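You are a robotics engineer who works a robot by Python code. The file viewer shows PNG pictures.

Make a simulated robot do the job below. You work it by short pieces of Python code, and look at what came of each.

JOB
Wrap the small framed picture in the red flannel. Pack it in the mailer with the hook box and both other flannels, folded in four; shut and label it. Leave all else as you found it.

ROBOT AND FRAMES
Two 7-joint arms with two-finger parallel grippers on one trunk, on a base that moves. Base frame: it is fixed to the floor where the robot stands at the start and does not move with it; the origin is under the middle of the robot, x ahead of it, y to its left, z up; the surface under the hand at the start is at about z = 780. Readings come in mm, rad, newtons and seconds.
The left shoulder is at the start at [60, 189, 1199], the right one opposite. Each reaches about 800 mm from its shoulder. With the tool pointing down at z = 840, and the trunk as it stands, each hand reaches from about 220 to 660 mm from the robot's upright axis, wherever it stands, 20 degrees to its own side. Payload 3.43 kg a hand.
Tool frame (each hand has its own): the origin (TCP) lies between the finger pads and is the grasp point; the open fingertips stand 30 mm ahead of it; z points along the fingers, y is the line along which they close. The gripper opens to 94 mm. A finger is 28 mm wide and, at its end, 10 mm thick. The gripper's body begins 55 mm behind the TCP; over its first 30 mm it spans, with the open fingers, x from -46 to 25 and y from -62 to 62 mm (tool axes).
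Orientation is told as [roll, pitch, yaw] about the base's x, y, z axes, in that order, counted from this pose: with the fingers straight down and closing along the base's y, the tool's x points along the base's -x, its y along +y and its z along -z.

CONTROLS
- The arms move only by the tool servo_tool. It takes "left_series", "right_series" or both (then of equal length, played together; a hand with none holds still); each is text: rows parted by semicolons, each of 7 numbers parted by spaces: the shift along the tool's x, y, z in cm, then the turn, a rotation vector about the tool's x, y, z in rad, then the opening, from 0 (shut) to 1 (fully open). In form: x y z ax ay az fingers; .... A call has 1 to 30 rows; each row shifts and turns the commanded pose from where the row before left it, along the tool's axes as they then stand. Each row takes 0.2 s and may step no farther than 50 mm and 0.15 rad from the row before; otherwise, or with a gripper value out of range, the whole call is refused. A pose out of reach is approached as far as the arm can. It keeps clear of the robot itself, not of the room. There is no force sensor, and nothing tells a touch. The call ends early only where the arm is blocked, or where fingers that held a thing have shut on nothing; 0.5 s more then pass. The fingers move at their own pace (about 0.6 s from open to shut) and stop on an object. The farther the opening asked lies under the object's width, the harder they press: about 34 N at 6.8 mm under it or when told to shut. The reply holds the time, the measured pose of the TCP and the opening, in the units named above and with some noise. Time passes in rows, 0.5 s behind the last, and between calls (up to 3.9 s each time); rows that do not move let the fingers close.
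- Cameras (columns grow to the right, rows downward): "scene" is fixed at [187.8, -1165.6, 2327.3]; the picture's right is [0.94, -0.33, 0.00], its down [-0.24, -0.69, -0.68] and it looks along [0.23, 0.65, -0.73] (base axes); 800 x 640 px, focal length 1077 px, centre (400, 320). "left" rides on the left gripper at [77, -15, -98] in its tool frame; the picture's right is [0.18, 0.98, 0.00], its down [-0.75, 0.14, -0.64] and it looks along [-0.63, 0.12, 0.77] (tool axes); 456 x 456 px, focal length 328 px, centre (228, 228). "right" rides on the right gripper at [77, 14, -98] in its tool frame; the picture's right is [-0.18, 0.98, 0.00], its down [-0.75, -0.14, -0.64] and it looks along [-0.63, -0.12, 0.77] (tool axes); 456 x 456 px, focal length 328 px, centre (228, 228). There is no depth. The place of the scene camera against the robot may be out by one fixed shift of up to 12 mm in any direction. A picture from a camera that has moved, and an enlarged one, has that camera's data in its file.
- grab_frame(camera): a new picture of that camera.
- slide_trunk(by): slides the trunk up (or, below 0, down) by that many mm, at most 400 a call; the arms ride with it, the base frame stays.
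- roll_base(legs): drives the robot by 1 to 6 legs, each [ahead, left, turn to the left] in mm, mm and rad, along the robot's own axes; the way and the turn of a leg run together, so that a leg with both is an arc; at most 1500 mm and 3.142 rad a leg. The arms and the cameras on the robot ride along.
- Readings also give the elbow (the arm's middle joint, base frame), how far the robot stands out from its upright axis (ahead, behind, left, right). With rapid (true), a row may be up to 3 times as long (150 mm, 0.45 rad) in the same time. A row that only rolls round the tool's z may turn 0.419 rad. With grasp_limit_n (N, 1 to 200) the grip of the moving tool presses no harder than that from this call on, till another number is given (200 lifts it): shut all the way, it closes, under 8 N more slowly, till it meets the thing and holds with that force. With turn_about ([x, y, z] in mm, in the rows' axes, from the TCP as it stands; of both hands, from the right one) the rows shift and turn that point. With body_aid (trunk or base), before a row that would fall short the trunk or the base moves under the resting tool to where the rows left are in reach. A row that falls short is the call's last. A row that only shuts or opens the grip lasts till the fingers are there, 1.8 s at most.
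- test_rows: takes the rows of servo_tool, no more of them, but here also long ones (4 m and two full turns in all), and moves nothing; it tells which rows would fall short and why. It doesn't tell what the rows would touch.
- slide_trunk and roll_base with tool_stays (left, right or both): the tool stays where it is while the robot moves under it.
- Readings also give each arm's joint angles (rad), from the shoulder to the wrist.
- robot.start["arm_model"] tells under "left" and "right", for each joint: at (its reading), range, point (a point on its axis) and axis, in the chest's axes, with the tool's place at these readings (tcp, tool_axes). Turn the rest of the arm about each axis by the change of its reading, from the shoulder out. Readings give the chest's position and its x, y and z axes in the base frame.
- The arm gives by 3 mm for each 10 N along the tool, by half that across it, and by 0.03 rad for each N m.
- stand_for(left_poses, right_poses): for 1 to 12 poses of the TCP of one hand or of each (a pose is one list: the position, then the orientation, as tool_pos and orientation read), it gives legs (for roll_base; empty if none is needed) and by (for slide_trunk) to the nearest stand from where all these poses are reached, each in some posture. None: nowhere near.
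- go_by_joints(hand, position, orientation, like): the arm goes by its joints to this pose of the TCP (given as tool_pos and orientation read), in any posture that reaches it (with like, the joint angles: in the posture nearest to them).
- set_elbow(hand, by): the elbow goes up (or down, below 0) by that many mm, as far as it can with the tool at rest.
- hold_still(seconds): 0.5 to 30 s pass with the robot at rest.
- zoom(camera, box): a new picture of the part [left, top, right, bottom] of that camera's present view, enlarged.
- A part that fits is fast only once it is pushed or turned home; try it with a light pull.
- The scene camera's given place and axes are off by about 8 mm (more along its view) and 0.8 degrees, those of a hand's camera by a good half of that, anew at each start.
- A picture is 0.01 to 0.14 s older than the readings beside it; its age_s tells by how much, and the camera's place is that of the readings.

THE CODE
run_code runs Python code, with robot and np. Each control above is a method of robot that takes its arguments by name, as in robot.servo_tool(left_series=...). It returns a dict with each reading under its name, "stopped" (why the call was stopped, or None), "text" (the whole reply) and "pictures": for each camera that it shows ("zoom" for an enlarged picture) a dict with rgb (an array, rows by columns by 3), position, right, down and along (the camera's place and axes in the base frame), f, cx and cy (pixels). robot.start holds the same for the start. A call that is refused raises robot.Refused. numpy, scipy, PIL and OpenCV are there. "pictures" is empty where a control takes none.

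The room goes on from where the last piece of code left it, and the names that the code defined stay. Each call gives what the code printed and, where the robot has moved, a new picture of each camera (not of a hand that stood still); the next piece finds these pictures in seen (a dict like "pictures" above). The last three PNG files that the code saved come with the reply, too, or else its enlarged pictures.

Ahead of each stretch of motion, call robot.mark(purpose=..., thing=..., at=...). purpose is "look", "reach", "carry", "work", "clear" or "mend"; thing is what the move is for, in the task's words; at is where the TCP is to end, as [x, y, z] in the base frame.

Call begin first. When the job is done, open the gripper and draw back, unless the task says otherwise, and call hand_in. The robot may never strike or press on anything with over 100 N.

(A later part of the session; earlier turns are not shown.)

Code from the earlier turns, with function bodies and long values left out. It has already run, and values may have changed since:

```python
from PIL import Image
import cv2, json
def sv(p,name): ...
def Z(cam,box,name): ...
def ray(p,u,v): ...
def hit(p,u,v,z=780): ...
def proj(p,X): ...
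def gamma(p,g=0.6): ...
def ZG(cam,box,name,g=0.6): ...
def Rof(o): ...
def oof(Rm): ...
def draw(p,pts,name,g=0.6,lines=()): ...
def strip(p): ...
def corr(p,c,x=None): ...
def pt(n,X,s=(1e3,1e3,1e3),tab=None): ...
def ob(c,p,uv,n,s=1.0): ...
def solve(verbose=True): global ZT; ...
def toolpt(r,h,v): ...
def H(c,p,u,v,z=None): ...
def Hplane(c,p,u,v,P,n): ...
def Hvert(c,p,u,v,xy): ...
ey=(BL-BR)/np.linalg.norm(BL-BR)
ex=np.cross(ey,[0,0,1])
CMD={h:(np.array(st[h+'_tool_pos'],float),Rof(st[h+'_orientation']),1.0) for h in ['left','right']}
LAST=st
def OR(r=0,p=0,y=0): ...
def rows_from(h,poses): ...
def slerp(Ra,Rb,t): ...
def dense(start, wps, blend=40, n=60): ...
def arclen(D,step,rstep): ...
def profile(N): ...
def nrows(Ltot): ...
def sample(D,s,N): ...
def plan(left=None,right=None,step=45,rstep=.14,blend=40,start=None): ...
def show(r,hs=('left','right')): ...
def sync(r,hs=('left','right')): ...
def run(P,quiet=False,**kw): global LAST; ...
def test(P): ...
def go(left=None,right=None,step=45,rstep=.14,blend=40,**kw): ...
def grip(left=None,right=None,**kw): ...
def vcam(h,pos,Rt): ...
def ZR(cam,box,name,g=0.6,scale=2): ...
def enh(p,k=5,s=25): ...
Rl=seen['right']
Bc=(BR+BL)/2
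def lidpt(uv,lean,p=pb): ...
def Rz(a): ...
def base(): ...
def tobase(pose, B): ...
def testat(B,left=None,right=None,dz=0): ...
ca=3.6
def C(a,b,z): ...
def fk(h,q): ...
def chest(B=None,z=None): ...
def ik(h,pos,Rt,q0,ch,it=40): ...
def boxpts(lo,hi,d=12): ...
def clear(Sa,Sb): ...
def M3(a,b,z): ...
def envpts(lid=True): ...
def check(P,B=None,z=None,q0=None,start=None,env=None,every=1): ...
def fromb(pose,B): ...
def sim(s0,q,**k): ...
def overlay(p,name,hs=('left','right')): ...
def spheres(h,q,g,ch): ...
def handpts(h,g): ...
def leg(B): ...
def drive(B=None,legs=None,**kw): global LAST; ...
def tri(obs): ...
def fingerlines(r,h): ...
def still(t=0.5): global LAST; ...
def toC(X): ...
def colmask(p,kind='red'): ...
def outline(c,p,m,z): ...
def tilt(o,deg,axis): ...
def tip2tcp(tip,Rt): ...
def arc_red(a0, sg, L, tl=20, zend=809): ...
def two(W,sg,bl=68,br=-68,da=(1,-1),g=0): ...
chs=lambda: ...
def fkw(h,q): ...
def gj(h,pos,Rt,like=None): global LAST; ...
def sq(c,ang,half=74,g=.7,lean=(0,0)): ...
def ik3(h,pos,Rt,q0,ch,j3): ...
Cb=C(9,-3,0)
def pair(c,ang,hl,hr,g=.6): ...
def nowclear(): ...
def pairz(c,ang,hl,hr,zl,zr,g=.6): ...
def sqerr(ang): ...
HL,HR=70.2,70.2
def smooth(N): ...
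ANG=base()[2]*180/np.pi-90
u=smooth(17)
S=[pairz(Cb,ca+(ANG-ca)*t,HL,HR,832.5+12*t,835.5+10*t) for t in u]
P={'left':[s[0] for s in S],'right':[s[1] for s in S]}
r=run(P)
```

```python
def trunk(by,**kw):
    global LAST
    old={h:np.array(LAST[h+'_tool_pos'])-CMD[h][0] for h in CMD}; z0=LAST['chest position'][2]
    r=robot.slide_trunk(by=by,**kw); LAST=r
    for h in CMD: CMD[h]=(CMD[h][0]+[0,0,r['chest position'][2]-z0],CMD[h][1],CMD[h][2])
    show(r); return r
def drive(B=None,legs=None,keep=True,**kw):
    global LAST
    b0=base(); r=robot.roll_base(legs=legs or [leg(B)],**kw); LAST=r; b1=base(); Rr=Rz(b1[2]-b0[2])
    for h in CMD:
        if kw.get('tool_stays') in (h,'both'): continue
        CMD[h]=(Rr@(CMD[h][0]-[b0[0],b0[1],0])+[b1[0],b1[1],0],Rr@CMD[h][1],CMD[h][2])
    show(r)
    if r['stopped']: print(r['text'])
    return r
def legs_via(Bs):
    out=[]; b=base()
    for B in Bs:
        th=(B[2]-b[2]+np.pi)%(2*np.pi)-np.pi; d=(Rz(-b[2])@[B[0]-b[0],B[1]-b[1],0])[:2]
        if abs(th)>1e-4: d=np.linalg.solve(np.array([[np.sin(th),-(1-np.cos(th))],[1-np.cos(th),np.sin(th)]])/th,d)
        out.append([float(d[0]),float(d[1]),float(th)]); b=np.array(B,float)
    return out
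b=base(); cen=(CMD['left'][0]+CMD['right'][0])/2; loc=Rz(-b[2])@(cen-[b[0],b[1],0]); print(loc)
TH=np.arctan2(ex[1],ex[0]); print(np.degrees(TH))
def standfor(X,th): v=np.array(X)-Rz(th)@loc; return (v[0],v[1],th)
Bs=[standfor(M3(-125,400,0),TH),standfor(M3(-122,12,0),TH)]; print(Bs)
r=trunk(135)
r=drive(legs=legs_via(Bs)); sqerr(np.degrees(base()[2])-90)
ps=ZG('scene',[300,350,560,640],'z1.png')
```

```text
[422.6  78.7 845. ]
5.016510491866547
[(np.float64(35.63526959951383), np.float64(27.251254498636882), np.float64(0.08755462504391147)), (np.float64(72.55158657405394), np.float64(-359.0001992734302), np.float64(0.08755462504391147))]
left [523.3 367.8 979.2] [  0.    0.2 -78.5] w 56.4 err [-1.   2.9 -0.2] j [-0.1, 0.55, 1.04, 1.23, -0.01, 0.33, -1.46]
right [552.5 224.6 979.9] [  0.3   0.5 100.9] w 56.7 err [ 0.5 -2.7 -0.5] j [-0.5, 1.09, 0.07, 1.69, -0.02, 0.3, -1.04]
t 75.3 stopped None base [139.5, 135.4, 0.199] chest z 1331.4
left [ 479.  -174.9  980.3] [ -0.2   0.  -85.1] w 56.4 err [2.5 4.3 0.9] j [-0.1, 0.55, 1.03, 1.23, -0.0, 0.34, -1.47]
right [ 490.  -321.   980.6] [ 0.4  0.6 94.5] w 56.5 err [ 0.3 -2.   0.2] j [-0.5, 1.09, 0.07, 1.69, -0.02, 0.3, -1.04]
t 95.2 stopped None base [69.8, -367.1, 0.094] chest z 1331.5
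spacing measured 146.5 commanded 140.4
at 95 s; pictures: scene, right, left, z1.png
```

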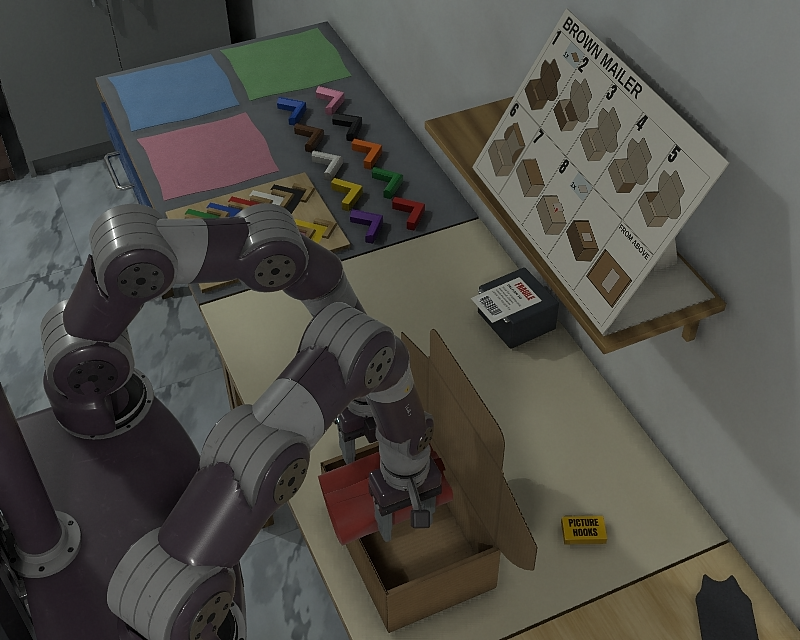

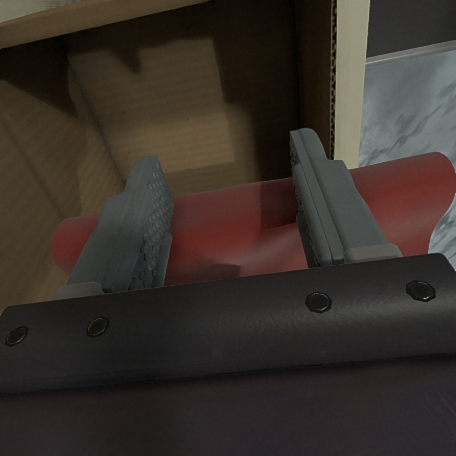

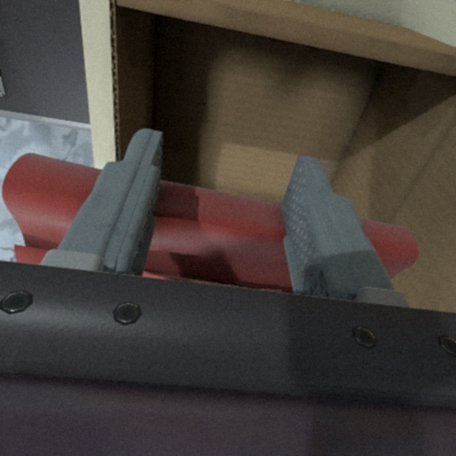

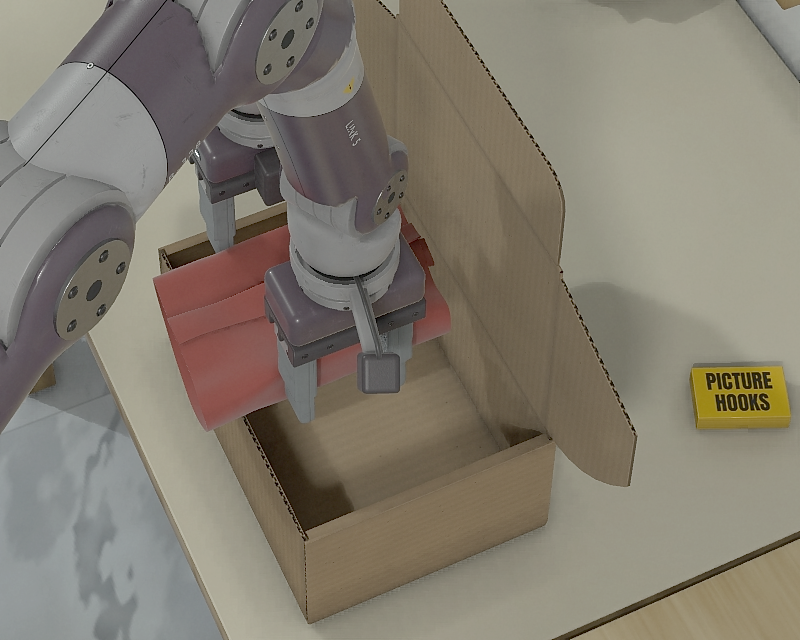

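```python
def toM(X): d=np.array(X)-Bc*[1,1,0]; return np.array([d@ex,d@ey,X[2]])
Rn=seen['right'];Ln=seen['left']
print('R front wall',[toM(H('right',Rn,*uv,900)) for uv in [(335,2),(333,158)]],'R side',[toM(H('right',Rn,*uv,900)) for uv in [(0,49),(205,1)]],'floor back',[toM(H('right',Rn,*uv,787)) for uv in [(70,60),(117,165)]],'floor front',[toM(H('right',Rn,*uv,787)) for uv in [(293,10),(300,120)]])
print('L front wall',[toM(H('left',Ln,*uv,900)) for uv in [(113,2),(117,158)]],'L side',[toM(H('left',Ln,*uv,900)) for uv in [(117,6),(455,73)]],'floor back',[toM(H('left',Ln,*uv,787)) for uv in [(376,82),(336,178)]],'floor front',[toM(H('left',Ln,*uv,787)) for uv in [(156,22),(153,126)]])
print('bundle ends R',[toM(H('right',Rn,*uv,958)) for uv in [(53,238),(456,175)]],'L',[toM(H('left',Ln,*uv,958)) for uv in [(2,185),(417,248)]])
print('scene',[toM(H('scene',ps,*uv,960)) for uv in [(154,280),(205,420),(450,318)]],toM(H('scene',ps,435,263,975)))
print([toM(np.array(LAST[h+'_tool_pos'])) for h in CMD],[toM(CMD[h][0]) for h in CMD])
print('mailer by scene',toM(H('scene',ps,305,537,898)),toM(H('scene',ps,555,438,898)),toM(H('scene',ps,160,251,898)))
```

```text
R front wall [array([-184.6, -113.6,  900. ]), array([-184.3,  -34.3,  900. ])] R side [array([ -24.4, -125.9,  900. ]), array([-127. , -125.4,  900. ])] floor back [array([  -2.8, -100.1,  787. ]), array([ -1.7,  -3.3, 787. ])] floor front [array([-182.6,  -99.1,  787. ]), array([-183. ,  -13.6,  787. ])]
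L front wall [array([-184.4,  130.2,  900. ]), array([-185.2,   50.9,  900. ])] L side [array([-182.7,  128.9,  900. ]), array([-14.5, 131.1, 900. ])] floor back [array([  1.2,  96.8, 787. ]), array([  4.4,   2.1, 787. ])] floor front [array([-183.3,  106.8,  787. ]), array([-182.5,   23.7,  787. ])]
bundle ends R [array([-35.1, -50.8, 958. ]), array([-221.1,  -49.4,  958. ])] L [array([-218.7,   62.7,  958. ]), array([-21.9,  61.2, 958. ])]
scene [array([-215.8,   67.3,  960. ]), array([-226.7,  -53.2,  960. ]), array([-40.9, -48.6, 960. ])] [-34.9 -12.  975. ]
[array([-123.6,   81.2,  980.3]), array([-125.4,  -65.3,  980.6])] [array([-126.4,   77.1,  979.4]), array([-125.5,  -63.3,  980.4])]
mailer by scene [-187.9 -128.7  898. ] [   1.5 -131.5  898. ] [-189.2  132.5  898. ]
at 95 s; pictures: none, as the robot has not moved
```

```python
def shift(dv,hs=('left','right')): return {h:(CMD[h][0]+np.array(dv,float),CMD[h][1],CMD[h][2]) for h in hs}
def MV(a,b,z): return a*ex+b*ey+np.array([0,0,z],float)
W=[MV(26,5,-10),MV(35,5,-30),MV(35,5,-75),MV(33,5,-95)]
P=plan(left=[shift(w)['left'] for w in W],right=[shift(w)['right'] for w in W],step=12,blend=10); check(P,every=2); test(P)
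r=run(P); sqerr(np.degrees(base()[2])-90)
ps=ZG('scene',[300,380,540,640],'z1.png')
```

```text
11 rows {'arms': (38, 10, 'wrist', 'wrist'), 'envleft': (25, 10, 'finger', 'wall'), 'lowleft': (939, 10, 'body'), 'envright': (41, 6, 'body', 'lid'), 'lowright': (940, 10, 'body')}
11 rows: every row is in reach
left [ 511.8 -168.3  884.9] [ -0.2   0.1 -85. ] w 56.4 err [2.8 3.  0.5] j [-0.08, 0.99, 0.9, 0.91, -0.01, 0.34, -1.48]
right [ 522.5 -314.2  884.7] [ 0.4  0.6 94.5] w 56.5 err [ 0.4 -3.1 -0.7] j [-0.48, 1.43, 0.04, 1.32, -0.02, 0.35, -1.07]
t 97.7 stopped None base [69.8, -367.0, 0.094] chest z 1331.5
spacing measured 146.3 commanded 140.4
at 98 s; pictures: scene, right, left, z1.png
```

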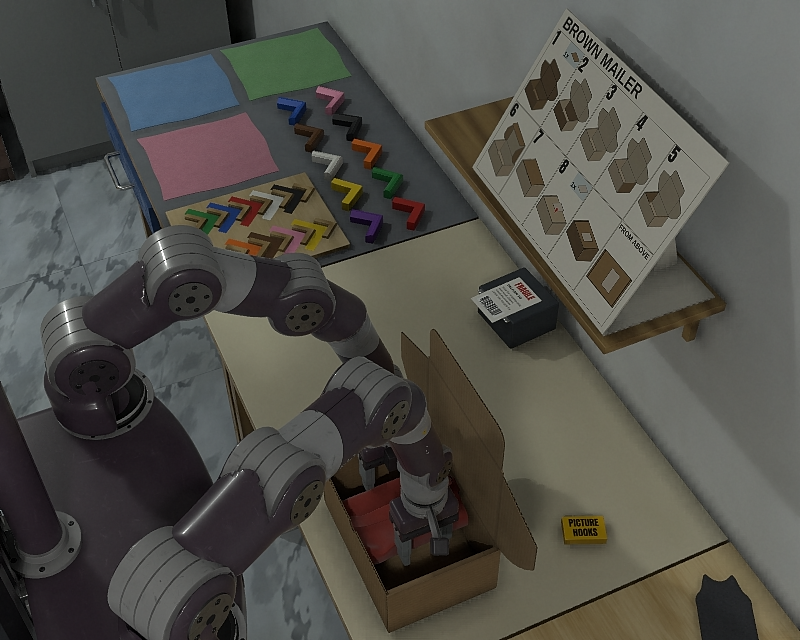

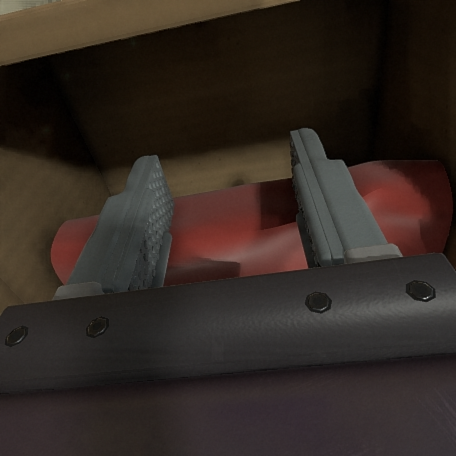

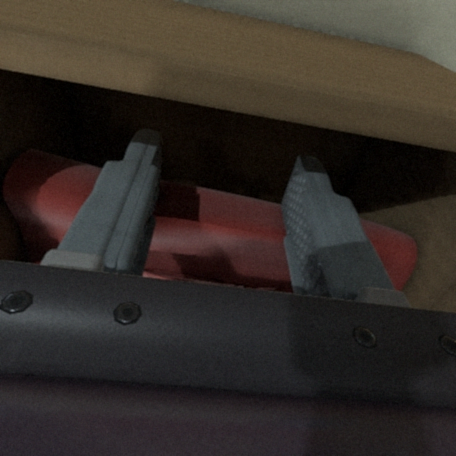

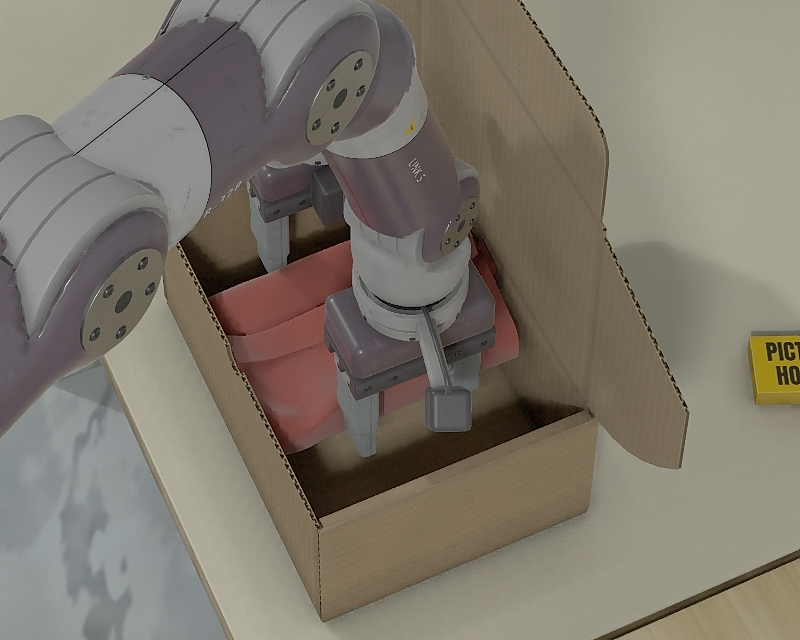

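```python
W=[MV(0,0,-58)]
P=plan(left=[shift(w)['left'] for w in W],right=[shift(w)['right'] for w in W],step=12,blend=10); check(P,every=2); test(P)
r=run(P); sqerr(np.degrees(base()[2])-90)
W=[MV(0,0,-7)]
r=go(left=[shift(w)['left'] for w in W],right=[shift(w)['right'] for w in W],step=5); sqerr(np.degrees(base()[2])-90)
ps=ZG('scene',[300,380,540,640],'z1.png')
```

```text
7 rows {'arms': (38, 6, 'wrist', 'wrist'), 'envleft': (15, 4, 'body', 'wall'), 'lowleft': (881, 6, 'body'), 'envright': (21, 6, 'cam', 'wall'), 'lowright': (882, 6, 'body')}
7 rows: every row is in reach
left [ 511.1 -167.8  827.2] [ -0.2   0.1 -85.1] w 56.4 err [2.1 3.5 0.8] j [-0.08, 1.24, 0.82, 0.75, -0.0, 0.33, -1.49]
right [ 522.  -314.   826.7] [ 0.5  0.5 94.6] w 56.5 err [-0.1 -2.9 -0.7] j [-0.48, 1.63, 0.03, 1.12, -0.01, 0.37, -1.08]
t 99.5 stopped None base [69.8, -367.0, 0.094] chest z 1331.6
spacing measured 146.6 commanded 140.4
left [ 511.5 -168.   820.6] [ -0.2   0.  -85. ] w 56.4 err [2.5 3.3 1.2] j [-0.08, 1.28, 0.8, 0.73, -0.0, 0.34, -1.49]
right [ 522.3 -313.7  821.5] [ 0.4  0.5 94.6] w 56.5 err [ 0.2 -2.6  1.1] j [-0.48, 1.65, 0.02, 1.1, -0.01, 0.38, -1.08]
t 100.4 stopped None base [69.8, -367.0, 0.094] chest z 1331.6
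spacing measured 146.1 commanded 140.4
at 100 s; pictures: scene, right, left, z1.png
```

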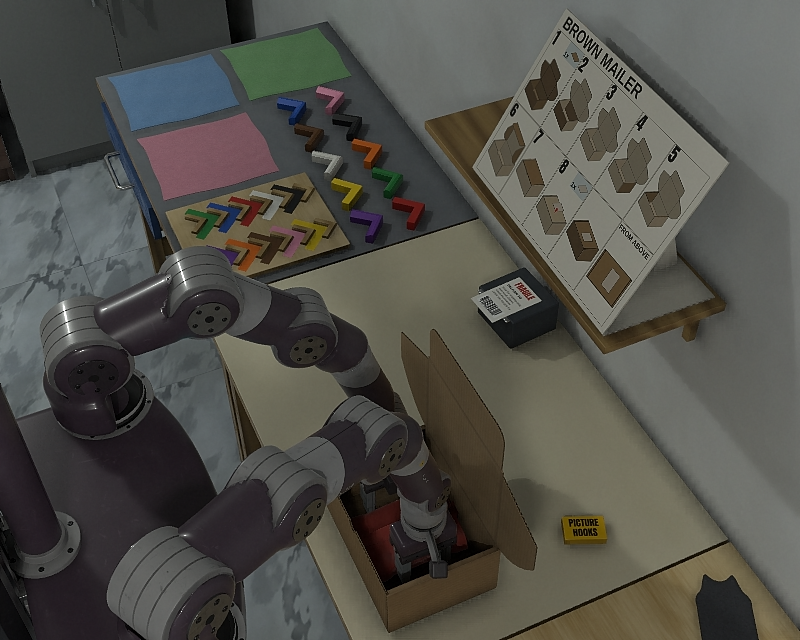

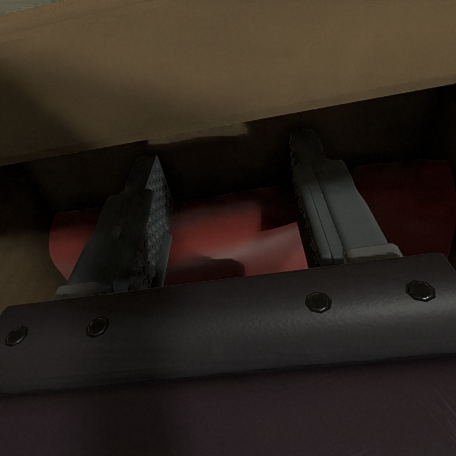

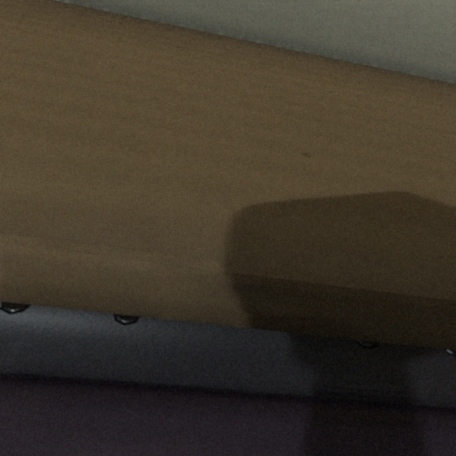

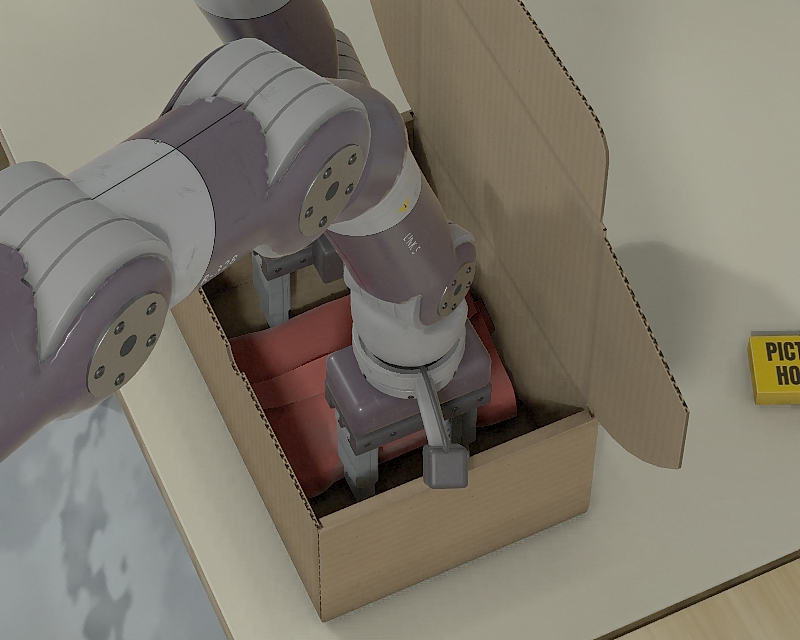

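```python
robot.mark(purpose='clear',thing='wrapped picture',at=(CMD['left'][0]+MV(0,12,150)).tolist())
Lw=[MV(0,6,0),MV(0,12,2),MV(0,12,12),MV(0,10,35),MV(0,8,70),MV(0,8,110),MV(0,8,140),MV(0,8,155)]
Rw=[MV(0,-7,0),MV(0,-15,2),MV(0,-16,12),MV(0,-16,35),MV(0,-16,70),MV(0,-16,110),MV(0,-16,140),MV(0,-16,155)]
P={'left':[shift(w)['left'] for w in Lw],'right':[shift(w)['right'] for w in Rw]}; check(P)
r=run(P)
ps=ZG('scene',[300,380,540,640],'z1.png',.5)
Image.fromarray(np.hstack([gamma(r['pictures']['right'],.5),gamma(r['pictures']['left'],.5)])).save('z2.png')
```

```text
8 rows {'arms': (51, 0, 'wrist', 'wrist'), 'envleft': (3, 2, 'body', 'wall'), 'lowleft': (874, 0, 'body'), 'envright': (20, 0, 'cam', 'wall'), 'lowright': (875, 0, 'body')}
left [ 510.8 -161.8  975.4] [ -0.1  -0.3 -85.3] w 56.2 err [2.5 1.6 1. ] j [-0.06, 0.67, 0.93, 1.13, 0.01, 0.4, -1.52]
right [ 524.9 -327.1  976.4] [ 0.1  0.1 94.8] w 56.5 err [ 1.4 -0.   1. ] j [-0.44, 1.13, 0.1, 1.54, -0.0, 0.37, -1.12]
t 102.4 stopped None base [69.8, -367.0, 0.094] chest z 1331.4
Traceback (most recent call last):
  File "code62", line 8, in <module>
    Image.fromarray(np.hstack([gamma(r['pictures']['right'],.5),gamma(r['pictures']['left'],.5)])).save('z2.png')
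                                     ~~~~~~~~~~~~~^^^^^^^^^
KeyError: 'right'
at 102 s; pictures: scene, right, left, z1.png
```

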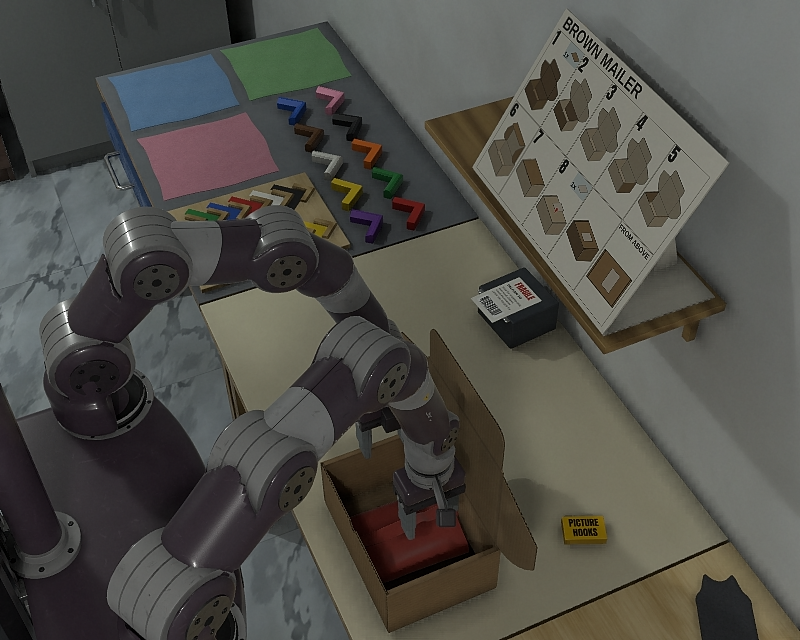

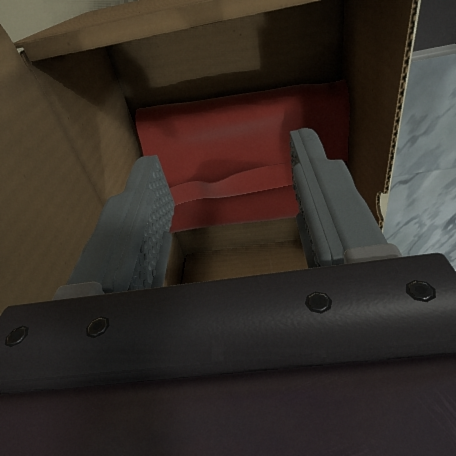

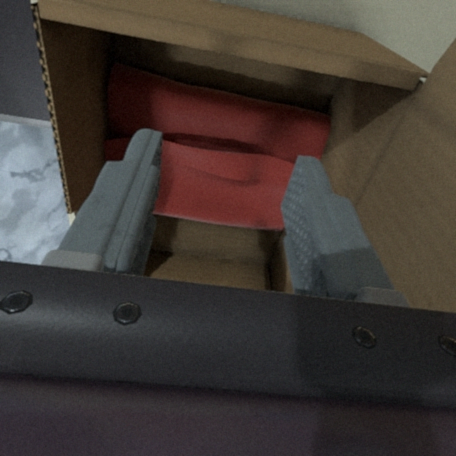

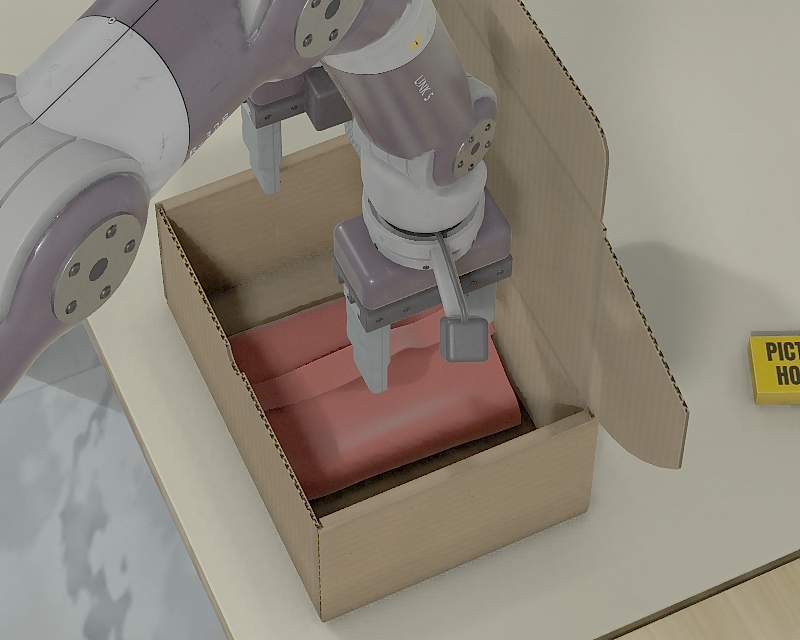

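```python
ims=[]
for cx,cy in [(168,196),(277,170),(134,127),(239,104),(250,99),(351,75),(140,140),(106,78)]:
    p=robot.zoom(camera='scene',box=[cx-20,cy-16,cx+20,cy+16])['pictures']['zoom']; ims.append(cv2.resize(gamma(p),(400,320),interpolation=cv2.INTER_AREA))
Image.fromarray(np.vstack([np.hstack(ims[:4]),np.hstack(ims[4:])])).save('z1.png')
ZG('scene',[90,10,370,234],'z2.png')
```

```text
at 102 s; pictures: z1.png, z2.png
```

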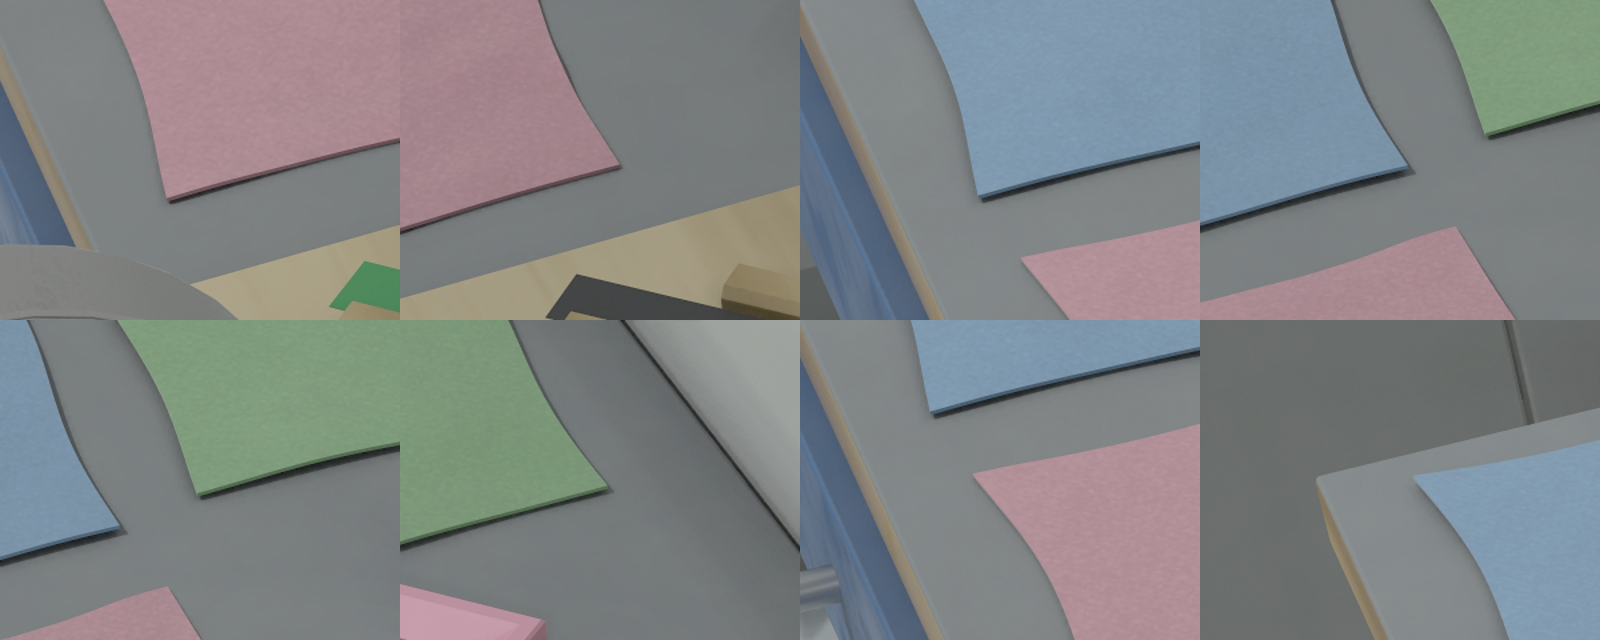

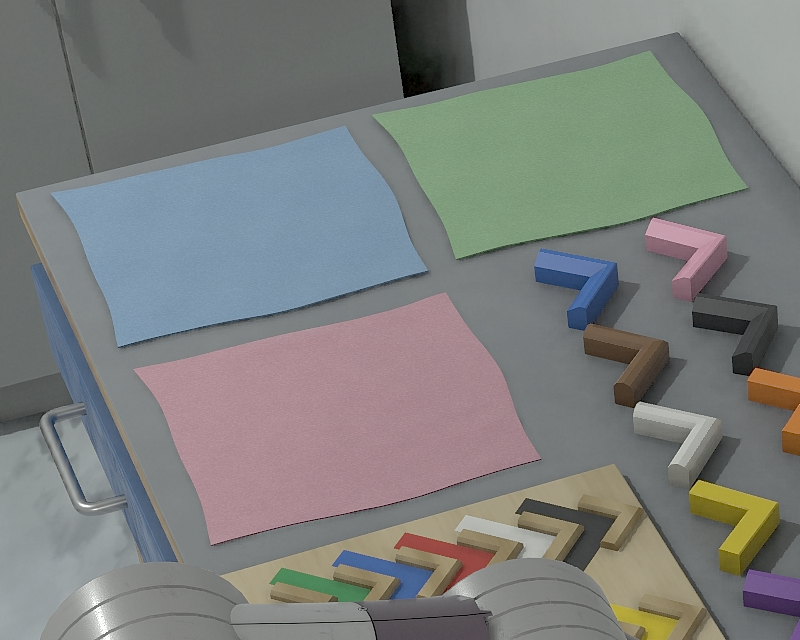

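```python
robot.mark(purpose='reach',thing='purple flannel',at=[580,-760,850])
r=drive(legs=[[0,-490,0]])
```

```text
left [ 554.2 -654.6  975.2] [ -0.2  -0.3 -85.4] w 56.2 err [-1.3  2.2  0.8] j [-0.06, 0.67, 0.93, 1.13, 0.01, 0.41, -1.52]
right [ 567.9 -819.3  976.1] [ 0.1  0.2 94.8] w 56.5 err [-1.7  1.3  0.7] j [-0.44, 1.13, 0.1, 1.54, -0.0, 0.38, -1.12]
t 105.4 stopped None base [115.6, -857.4, 0.087] chest z 1331.6
at 105 s; pictures: scene, right, left
```

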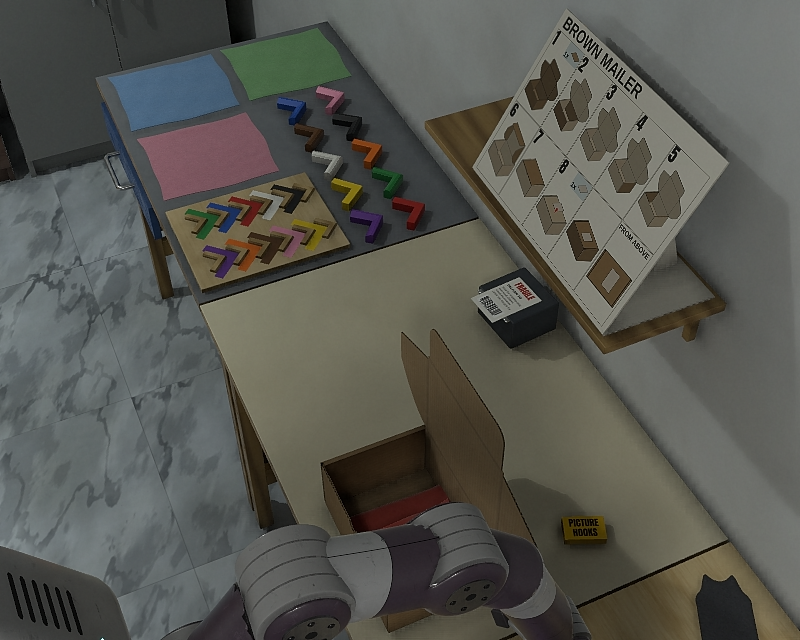

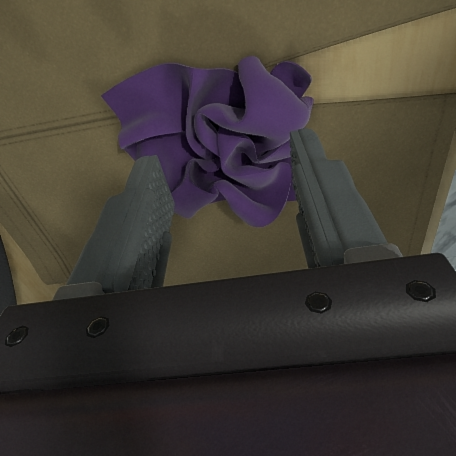

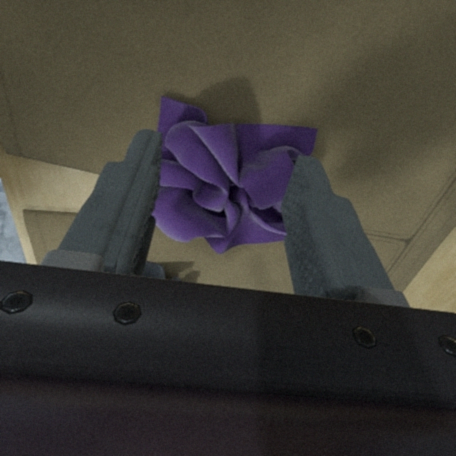

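```python
def ZU(cam,box,name,g=0.6,scale=2):
    r=robot.zoom(camera=cam,box=box); p=dict(r['pictures']['zoom']); im=gamma(p,g)
    Image.fromarray(im).resize((im.shape[1]*scale,im.shape[0]*scale),Image.LANCZOS).save(name)
    p['f']*=scale; p['cx']*=scale; p['cy']*=scale; p['rgb']=cv2.resize(p['rgb'],None,fx=scale,fy=scale); return p
u1=ZU('right',[95,30,325,260],'z1.png');u2=ZU('left',[140,80,330,270],'z2.png')
```

```text
at 105 s; pictures: z1.png, z2.png
```

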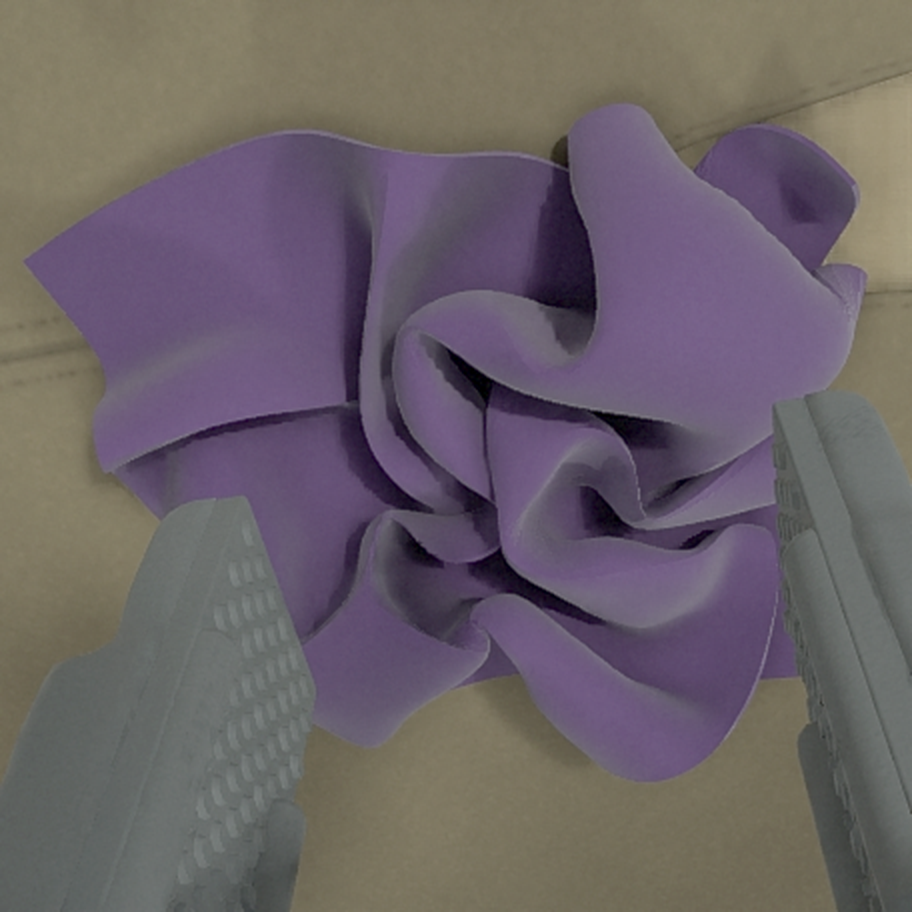

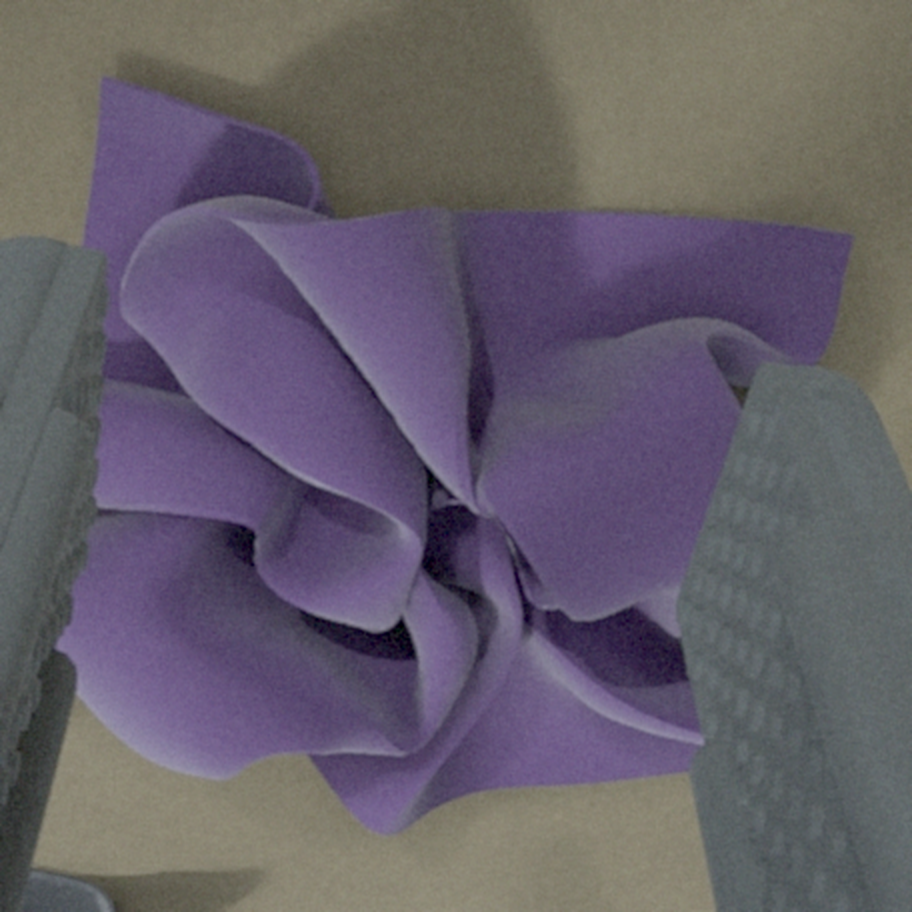

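```python
def fromRl(u,v): return (180+(912-u)/7.6,65+(912-v)/7.6)   # pixel of the earlier flipped enlargement -> Rl
print('crest',tri([('right',u1,(105,468)),('left',u2,(702,741)),('right',Rl,fromRl(198,255))]))
print('farleft corner',tri([('left',u2,(852,236)),('right',Rl,fromRl(63,627))]))
print('nearleft corner',tri([('left',u2,(104,77)),('right',Rl,fromRl(650,720))]))
print('pleat',tri([('right',u1,(640,525)),('left',u2,(255,527)),('right',Rl,fromRl(565,392))]))
Rn=seen['right'];Ln=seen['left']
print('shorts crotch/seam',tri([('left',Ln,(408,240)),('right',Rl,(290+(912-487)/3.8/1.0-37,(912-354)/3.8))]))
print('shorts leg corner',tri([('left',Ln,(23,210)),('right',Rl,(115,134))]))
print('far-right corner',H('right',u1,25,262,792))
```

```text
crest (array([ 654.6, -780.9,  824.1]), [5.1, 5.4, 2.0])
farleft corner (array([ 638.6, -679.1,  795.4]), [4.9, 4.9])
nearleft corner (array([ 502.4, -687.8,  794.1]), [4.6, 4.6])
pleat (array([ 546.7, -754.3,  819.9]), [3.1, 2.6, 5.2])
shorts crotch/seam (array([ 781.4, -722. ,  839.6]), [29.7, 29.7])
shorts leg corner (array([ 369.7, -856.9,  781.8]), [2.8, 2.8])
far-right corner [ 675.2 -813.4  792. ]
at 105 s; pictures: none, as the robot has not moved
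```

```python
print('tip',tri([('left',u2,(240,218)),('right',Rl,fromRl(670,572))]))
print('arch',tri([('left',u2,(440,211)),('right',Rl,fromRl(385,555))]))
print('ridge inner',tri([('left',u2,(475,510)),('right',Rl,fromRl(378,385)),('right',u1,(478,612))]))
print('ridge inner L/R',tri([('left',u2,(475,510)),('right',u1,(478,612))]))
print('crest L/R',tri([('right',u1,(105,468)),('left',u2,(702,741))]))
print('pleat L/R',tri([('right',u1,(640,525)),('left',u2,(255,527))]))
print('bump L/R',tri([('right',u1,(410,330)),('left',u2,(410,752))]))
```

```text
tip (array([ 519.4, -712.3,  801.1]), [17.9, 17.9])
arch (array([ 559.7, -685. ,  824. ]), [7.0, 7.0])
ridge inner (array([ 585.3, -738. ,  825. ]), [4.1, 5.0, 1.9])
ridge inner L/R (array([ 587.4, -735.8,  821.5]), [0.2, 0.2])
crest L/R (array([ 655.7, -780.2,  821.6]), [5.0, 5.0])
pleat L/R (array([ 548.8, -752.5,  818.4]), [0.8, 0.8])
bump L/R (array([ 592.4, -800.6,  818.9]), [0.7, 0.7])
at 105 s; pictures: none, as the robot has not moved
```

```python
oG=OR(0,0,-100)
P=plan(left=[([563,-700,900],oG,.55),([563,-703,858],oG,.55)],right=[([505,-1020,950],OR(0,0,90),.6)],step=35); check(P); test(P)
r=run(P)
u3=ZU('left',[100,40,360,300],'z1.png');u4=ZU('right',[90,30,360,300],'z2.png')
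```

```text
8 rows {'arms': (72, 0, 'wrist', 'wrist'), 'envleft': (117, 0, 'cam', 'lid'), 'lowleft': (913, 7, 'body'), 'envright': (320, 0, 'body', 'lid'), 'lowright': (1005, 7, 'body')}
8 rows: every row is in reach
left [ 561.3 -703.1  859.2] [  -0.2   -0.5 -100.3] w 53.2 err [-1.7 -0.1  1.2] j [-0.18, 1.13, 0.82, 0.83, 0.02, 0.35, -1.68]
right [  502.8 -1020.3   950.4] [ 0.2  0.2 89.8] w 56.5 err [-2.2 -0.3  0.4] j [0.02, 0.97, 0.34, 1.89, 0.04, -0.06, -1.54]
t 107.6 stopped None base [115.6, -857.3, 0.087] chest z 1331.3
at 108 s; pictures: scene, right, left, z1.png, z2.png
```

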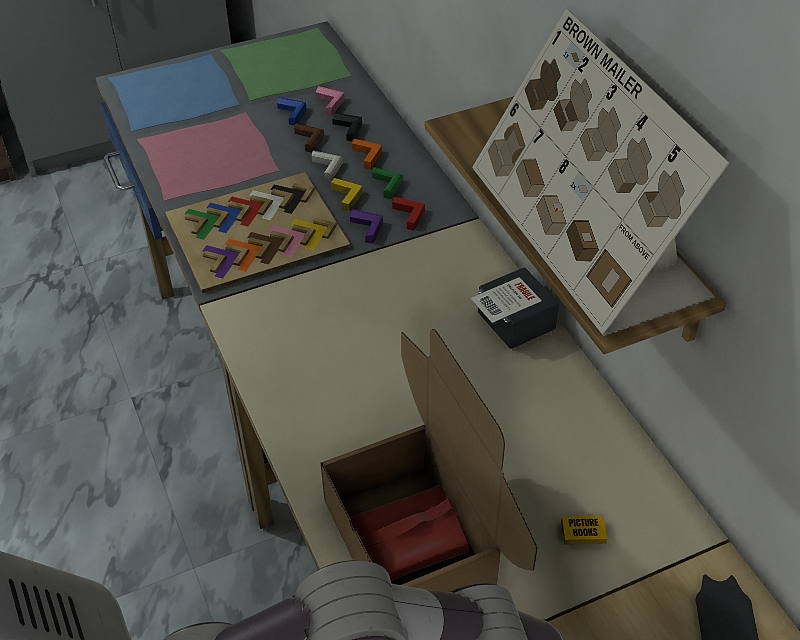

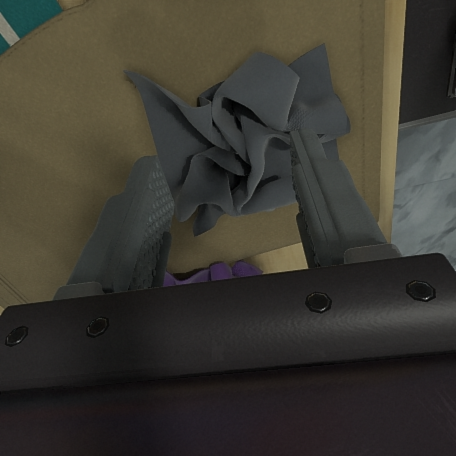

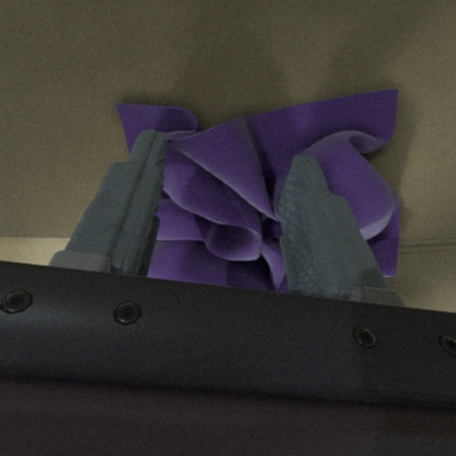

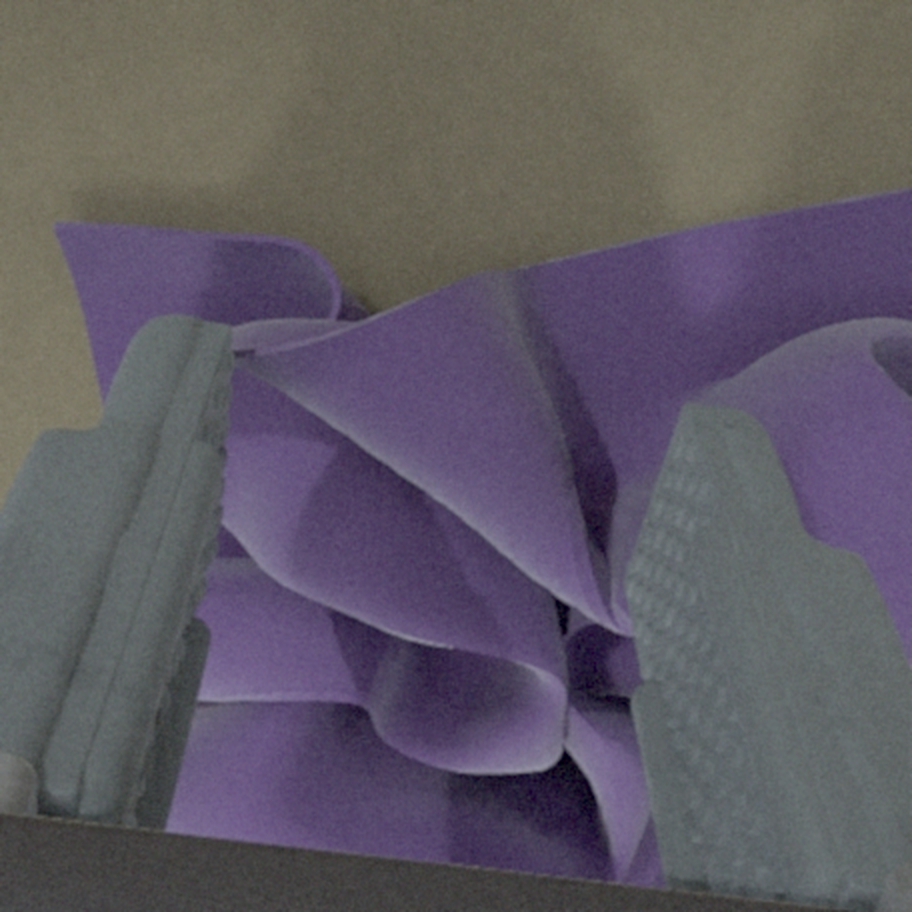

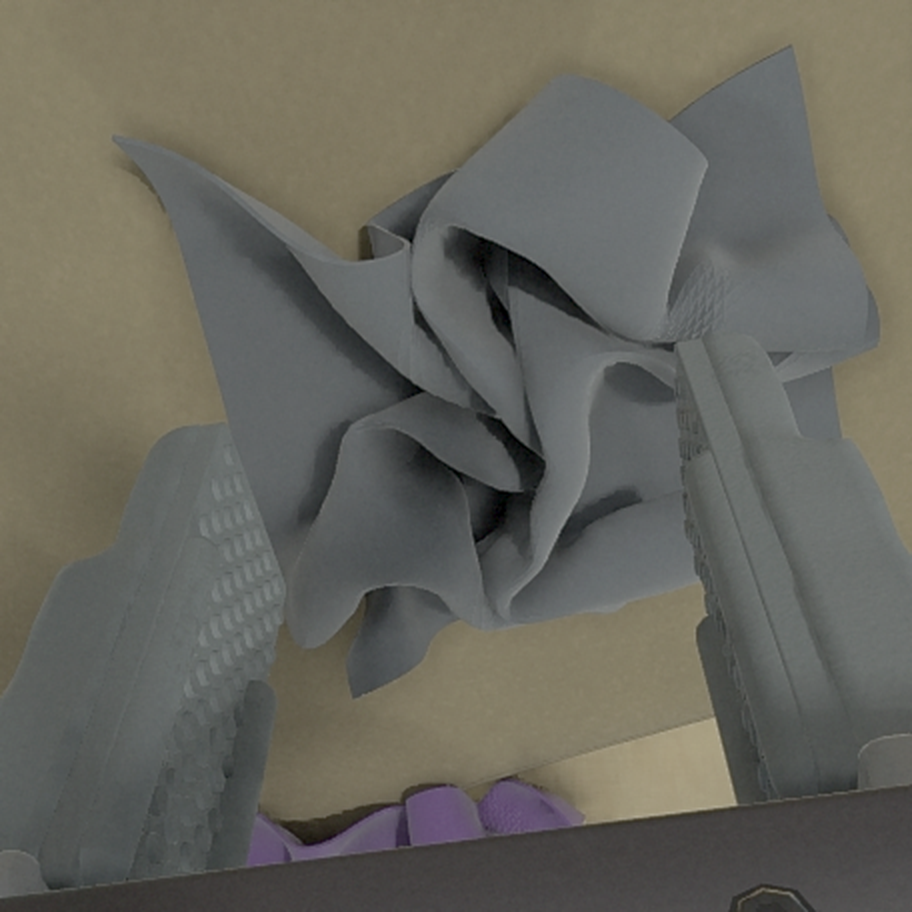

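```python
Ln=seen['left']
print('farleft',tri([('left',u2,(852,236)),('left',Ln,(398.5,89))]),'nearleft',tri([('left',u2,(104,77)),('left',u3,(56,225))]))
print('tip',tri([('left',u2,(240,218)),('left',u3,(250,358))]),'arch',tri([('left',u2,(440,211)),('left',u3,(495,272))]),'inner',tri([('left',u2,(475,510)),('left',u3,(612,625))]))
r=go(left=[([560,-705,846],oG,.55)],step=7)
u5=ZU('left',[100,40,360,300],'z1.png')
```

```text
farleft (array([ 641.3, -675.2,  799.5]), [0.2, 0.2]) nearleft (array([ 505.2, -686.7,  788.3]), [0.2, 0.2])
tip (array([ 533.5, -700.6,  801.4]), [0.7, 0.7]) arch (array([ 569.5, -695.3,  785.3]), [0.4, 0.4]) inner (array([ 588.4, -739.5,  815.5]), [0.1, 0.1])
left [ 558.6 -705.   847.5] [  -0.3   -0.4 -100.4] w 51.3 err [-1.4  0.   1.5] j [-0.18, 1.18, 0.81, 0.81, 0.02, 0.35, -1.68]
t 108.6 stopped None base [115.6, -857.3, 0.087] chest z 1331.3
at 109 s; pictures: scene, left, z1.png
```

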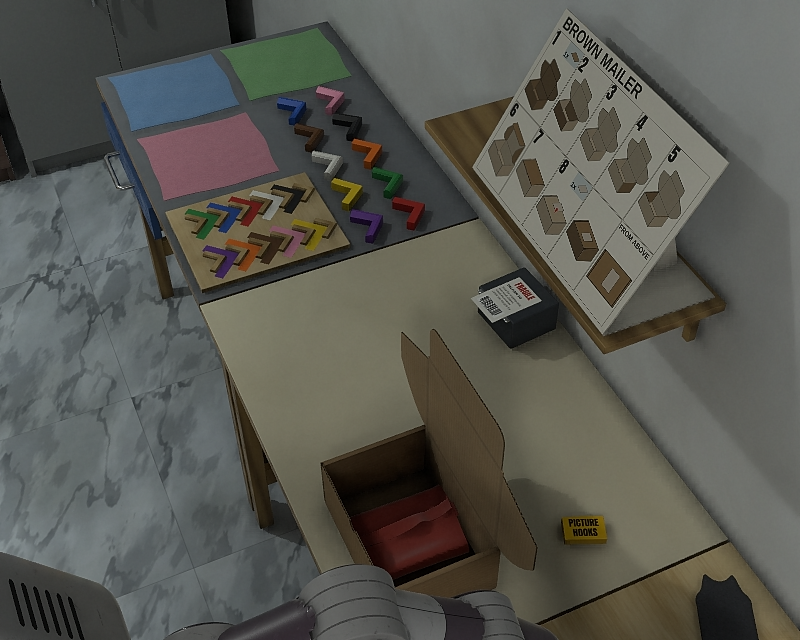

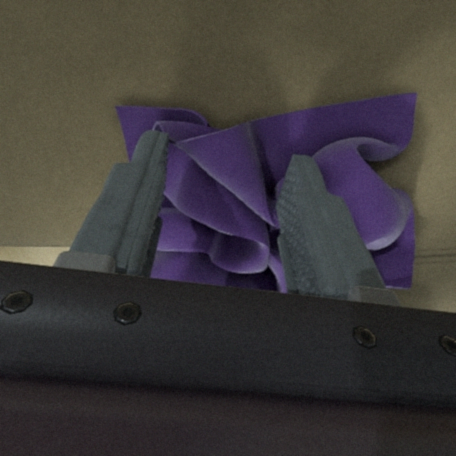

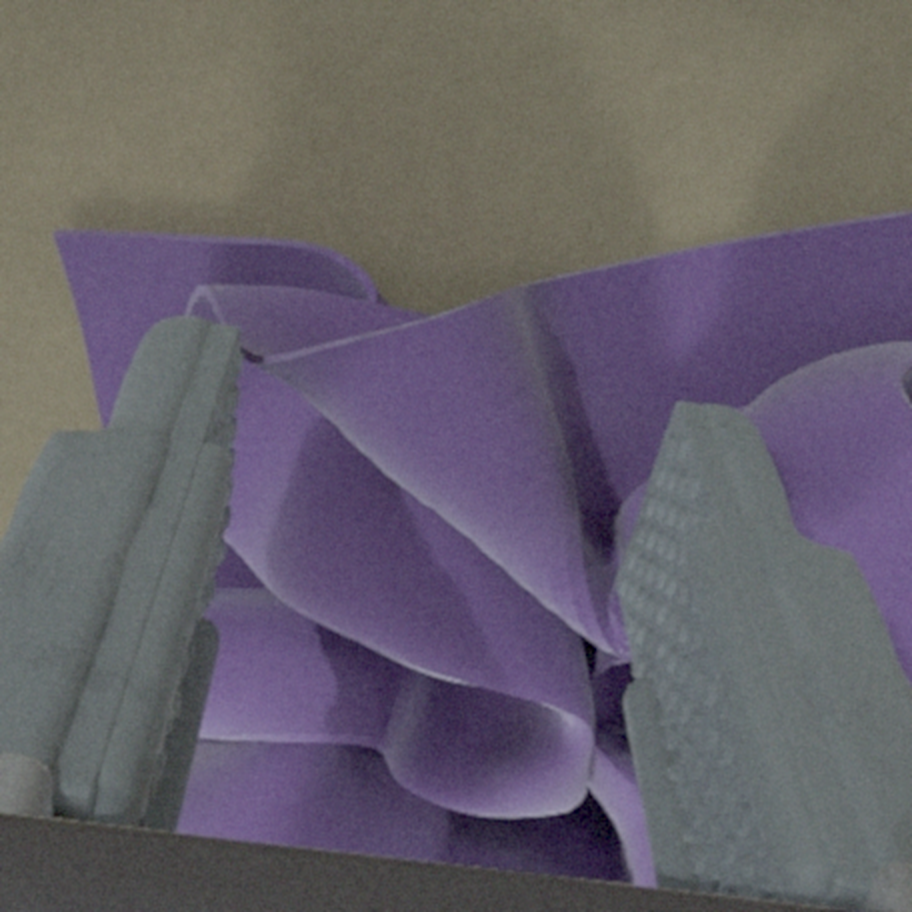

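```python
Ln=seen['left']
print('FL corner',H('left',Ln,416.5,93,799),'far edge',H('left',Ln,411,140,796),'left edge',H('left',Ln,330,106,792),H('left',Ln,252,122,787))
print('FR corner',H('right',u1,25,262,792),'far edge',H('right',u1,105,385,792),'right edge',H('right',u1,170,175,792),H('right',u1,280,130,795))
print('FR tri',tri([('right',u1,(25,262)),('left',Ln,(412,287))]))
u6=ZU('left',[270,70,456,300],'z1.png')
```

```text
FL corner [ 640.9 -675.4  799. ] far edge [ 648.1 -698.5  796. ] left edge [ 606.8 -683.7  792. ] [ 571.3 -693.6  787. ]
FR corner [ 675.2 -813.4  792. ] far edge [ 666.6 -785.4  792. ] right edge [ 639.9 -827.1  792. ] [ 615.2 -833.7  795. ]
FR tri (array([ 682.6, -810.7,  792.6]), [7.4, 7.4])
at 109 s; pictures: z1.png
```

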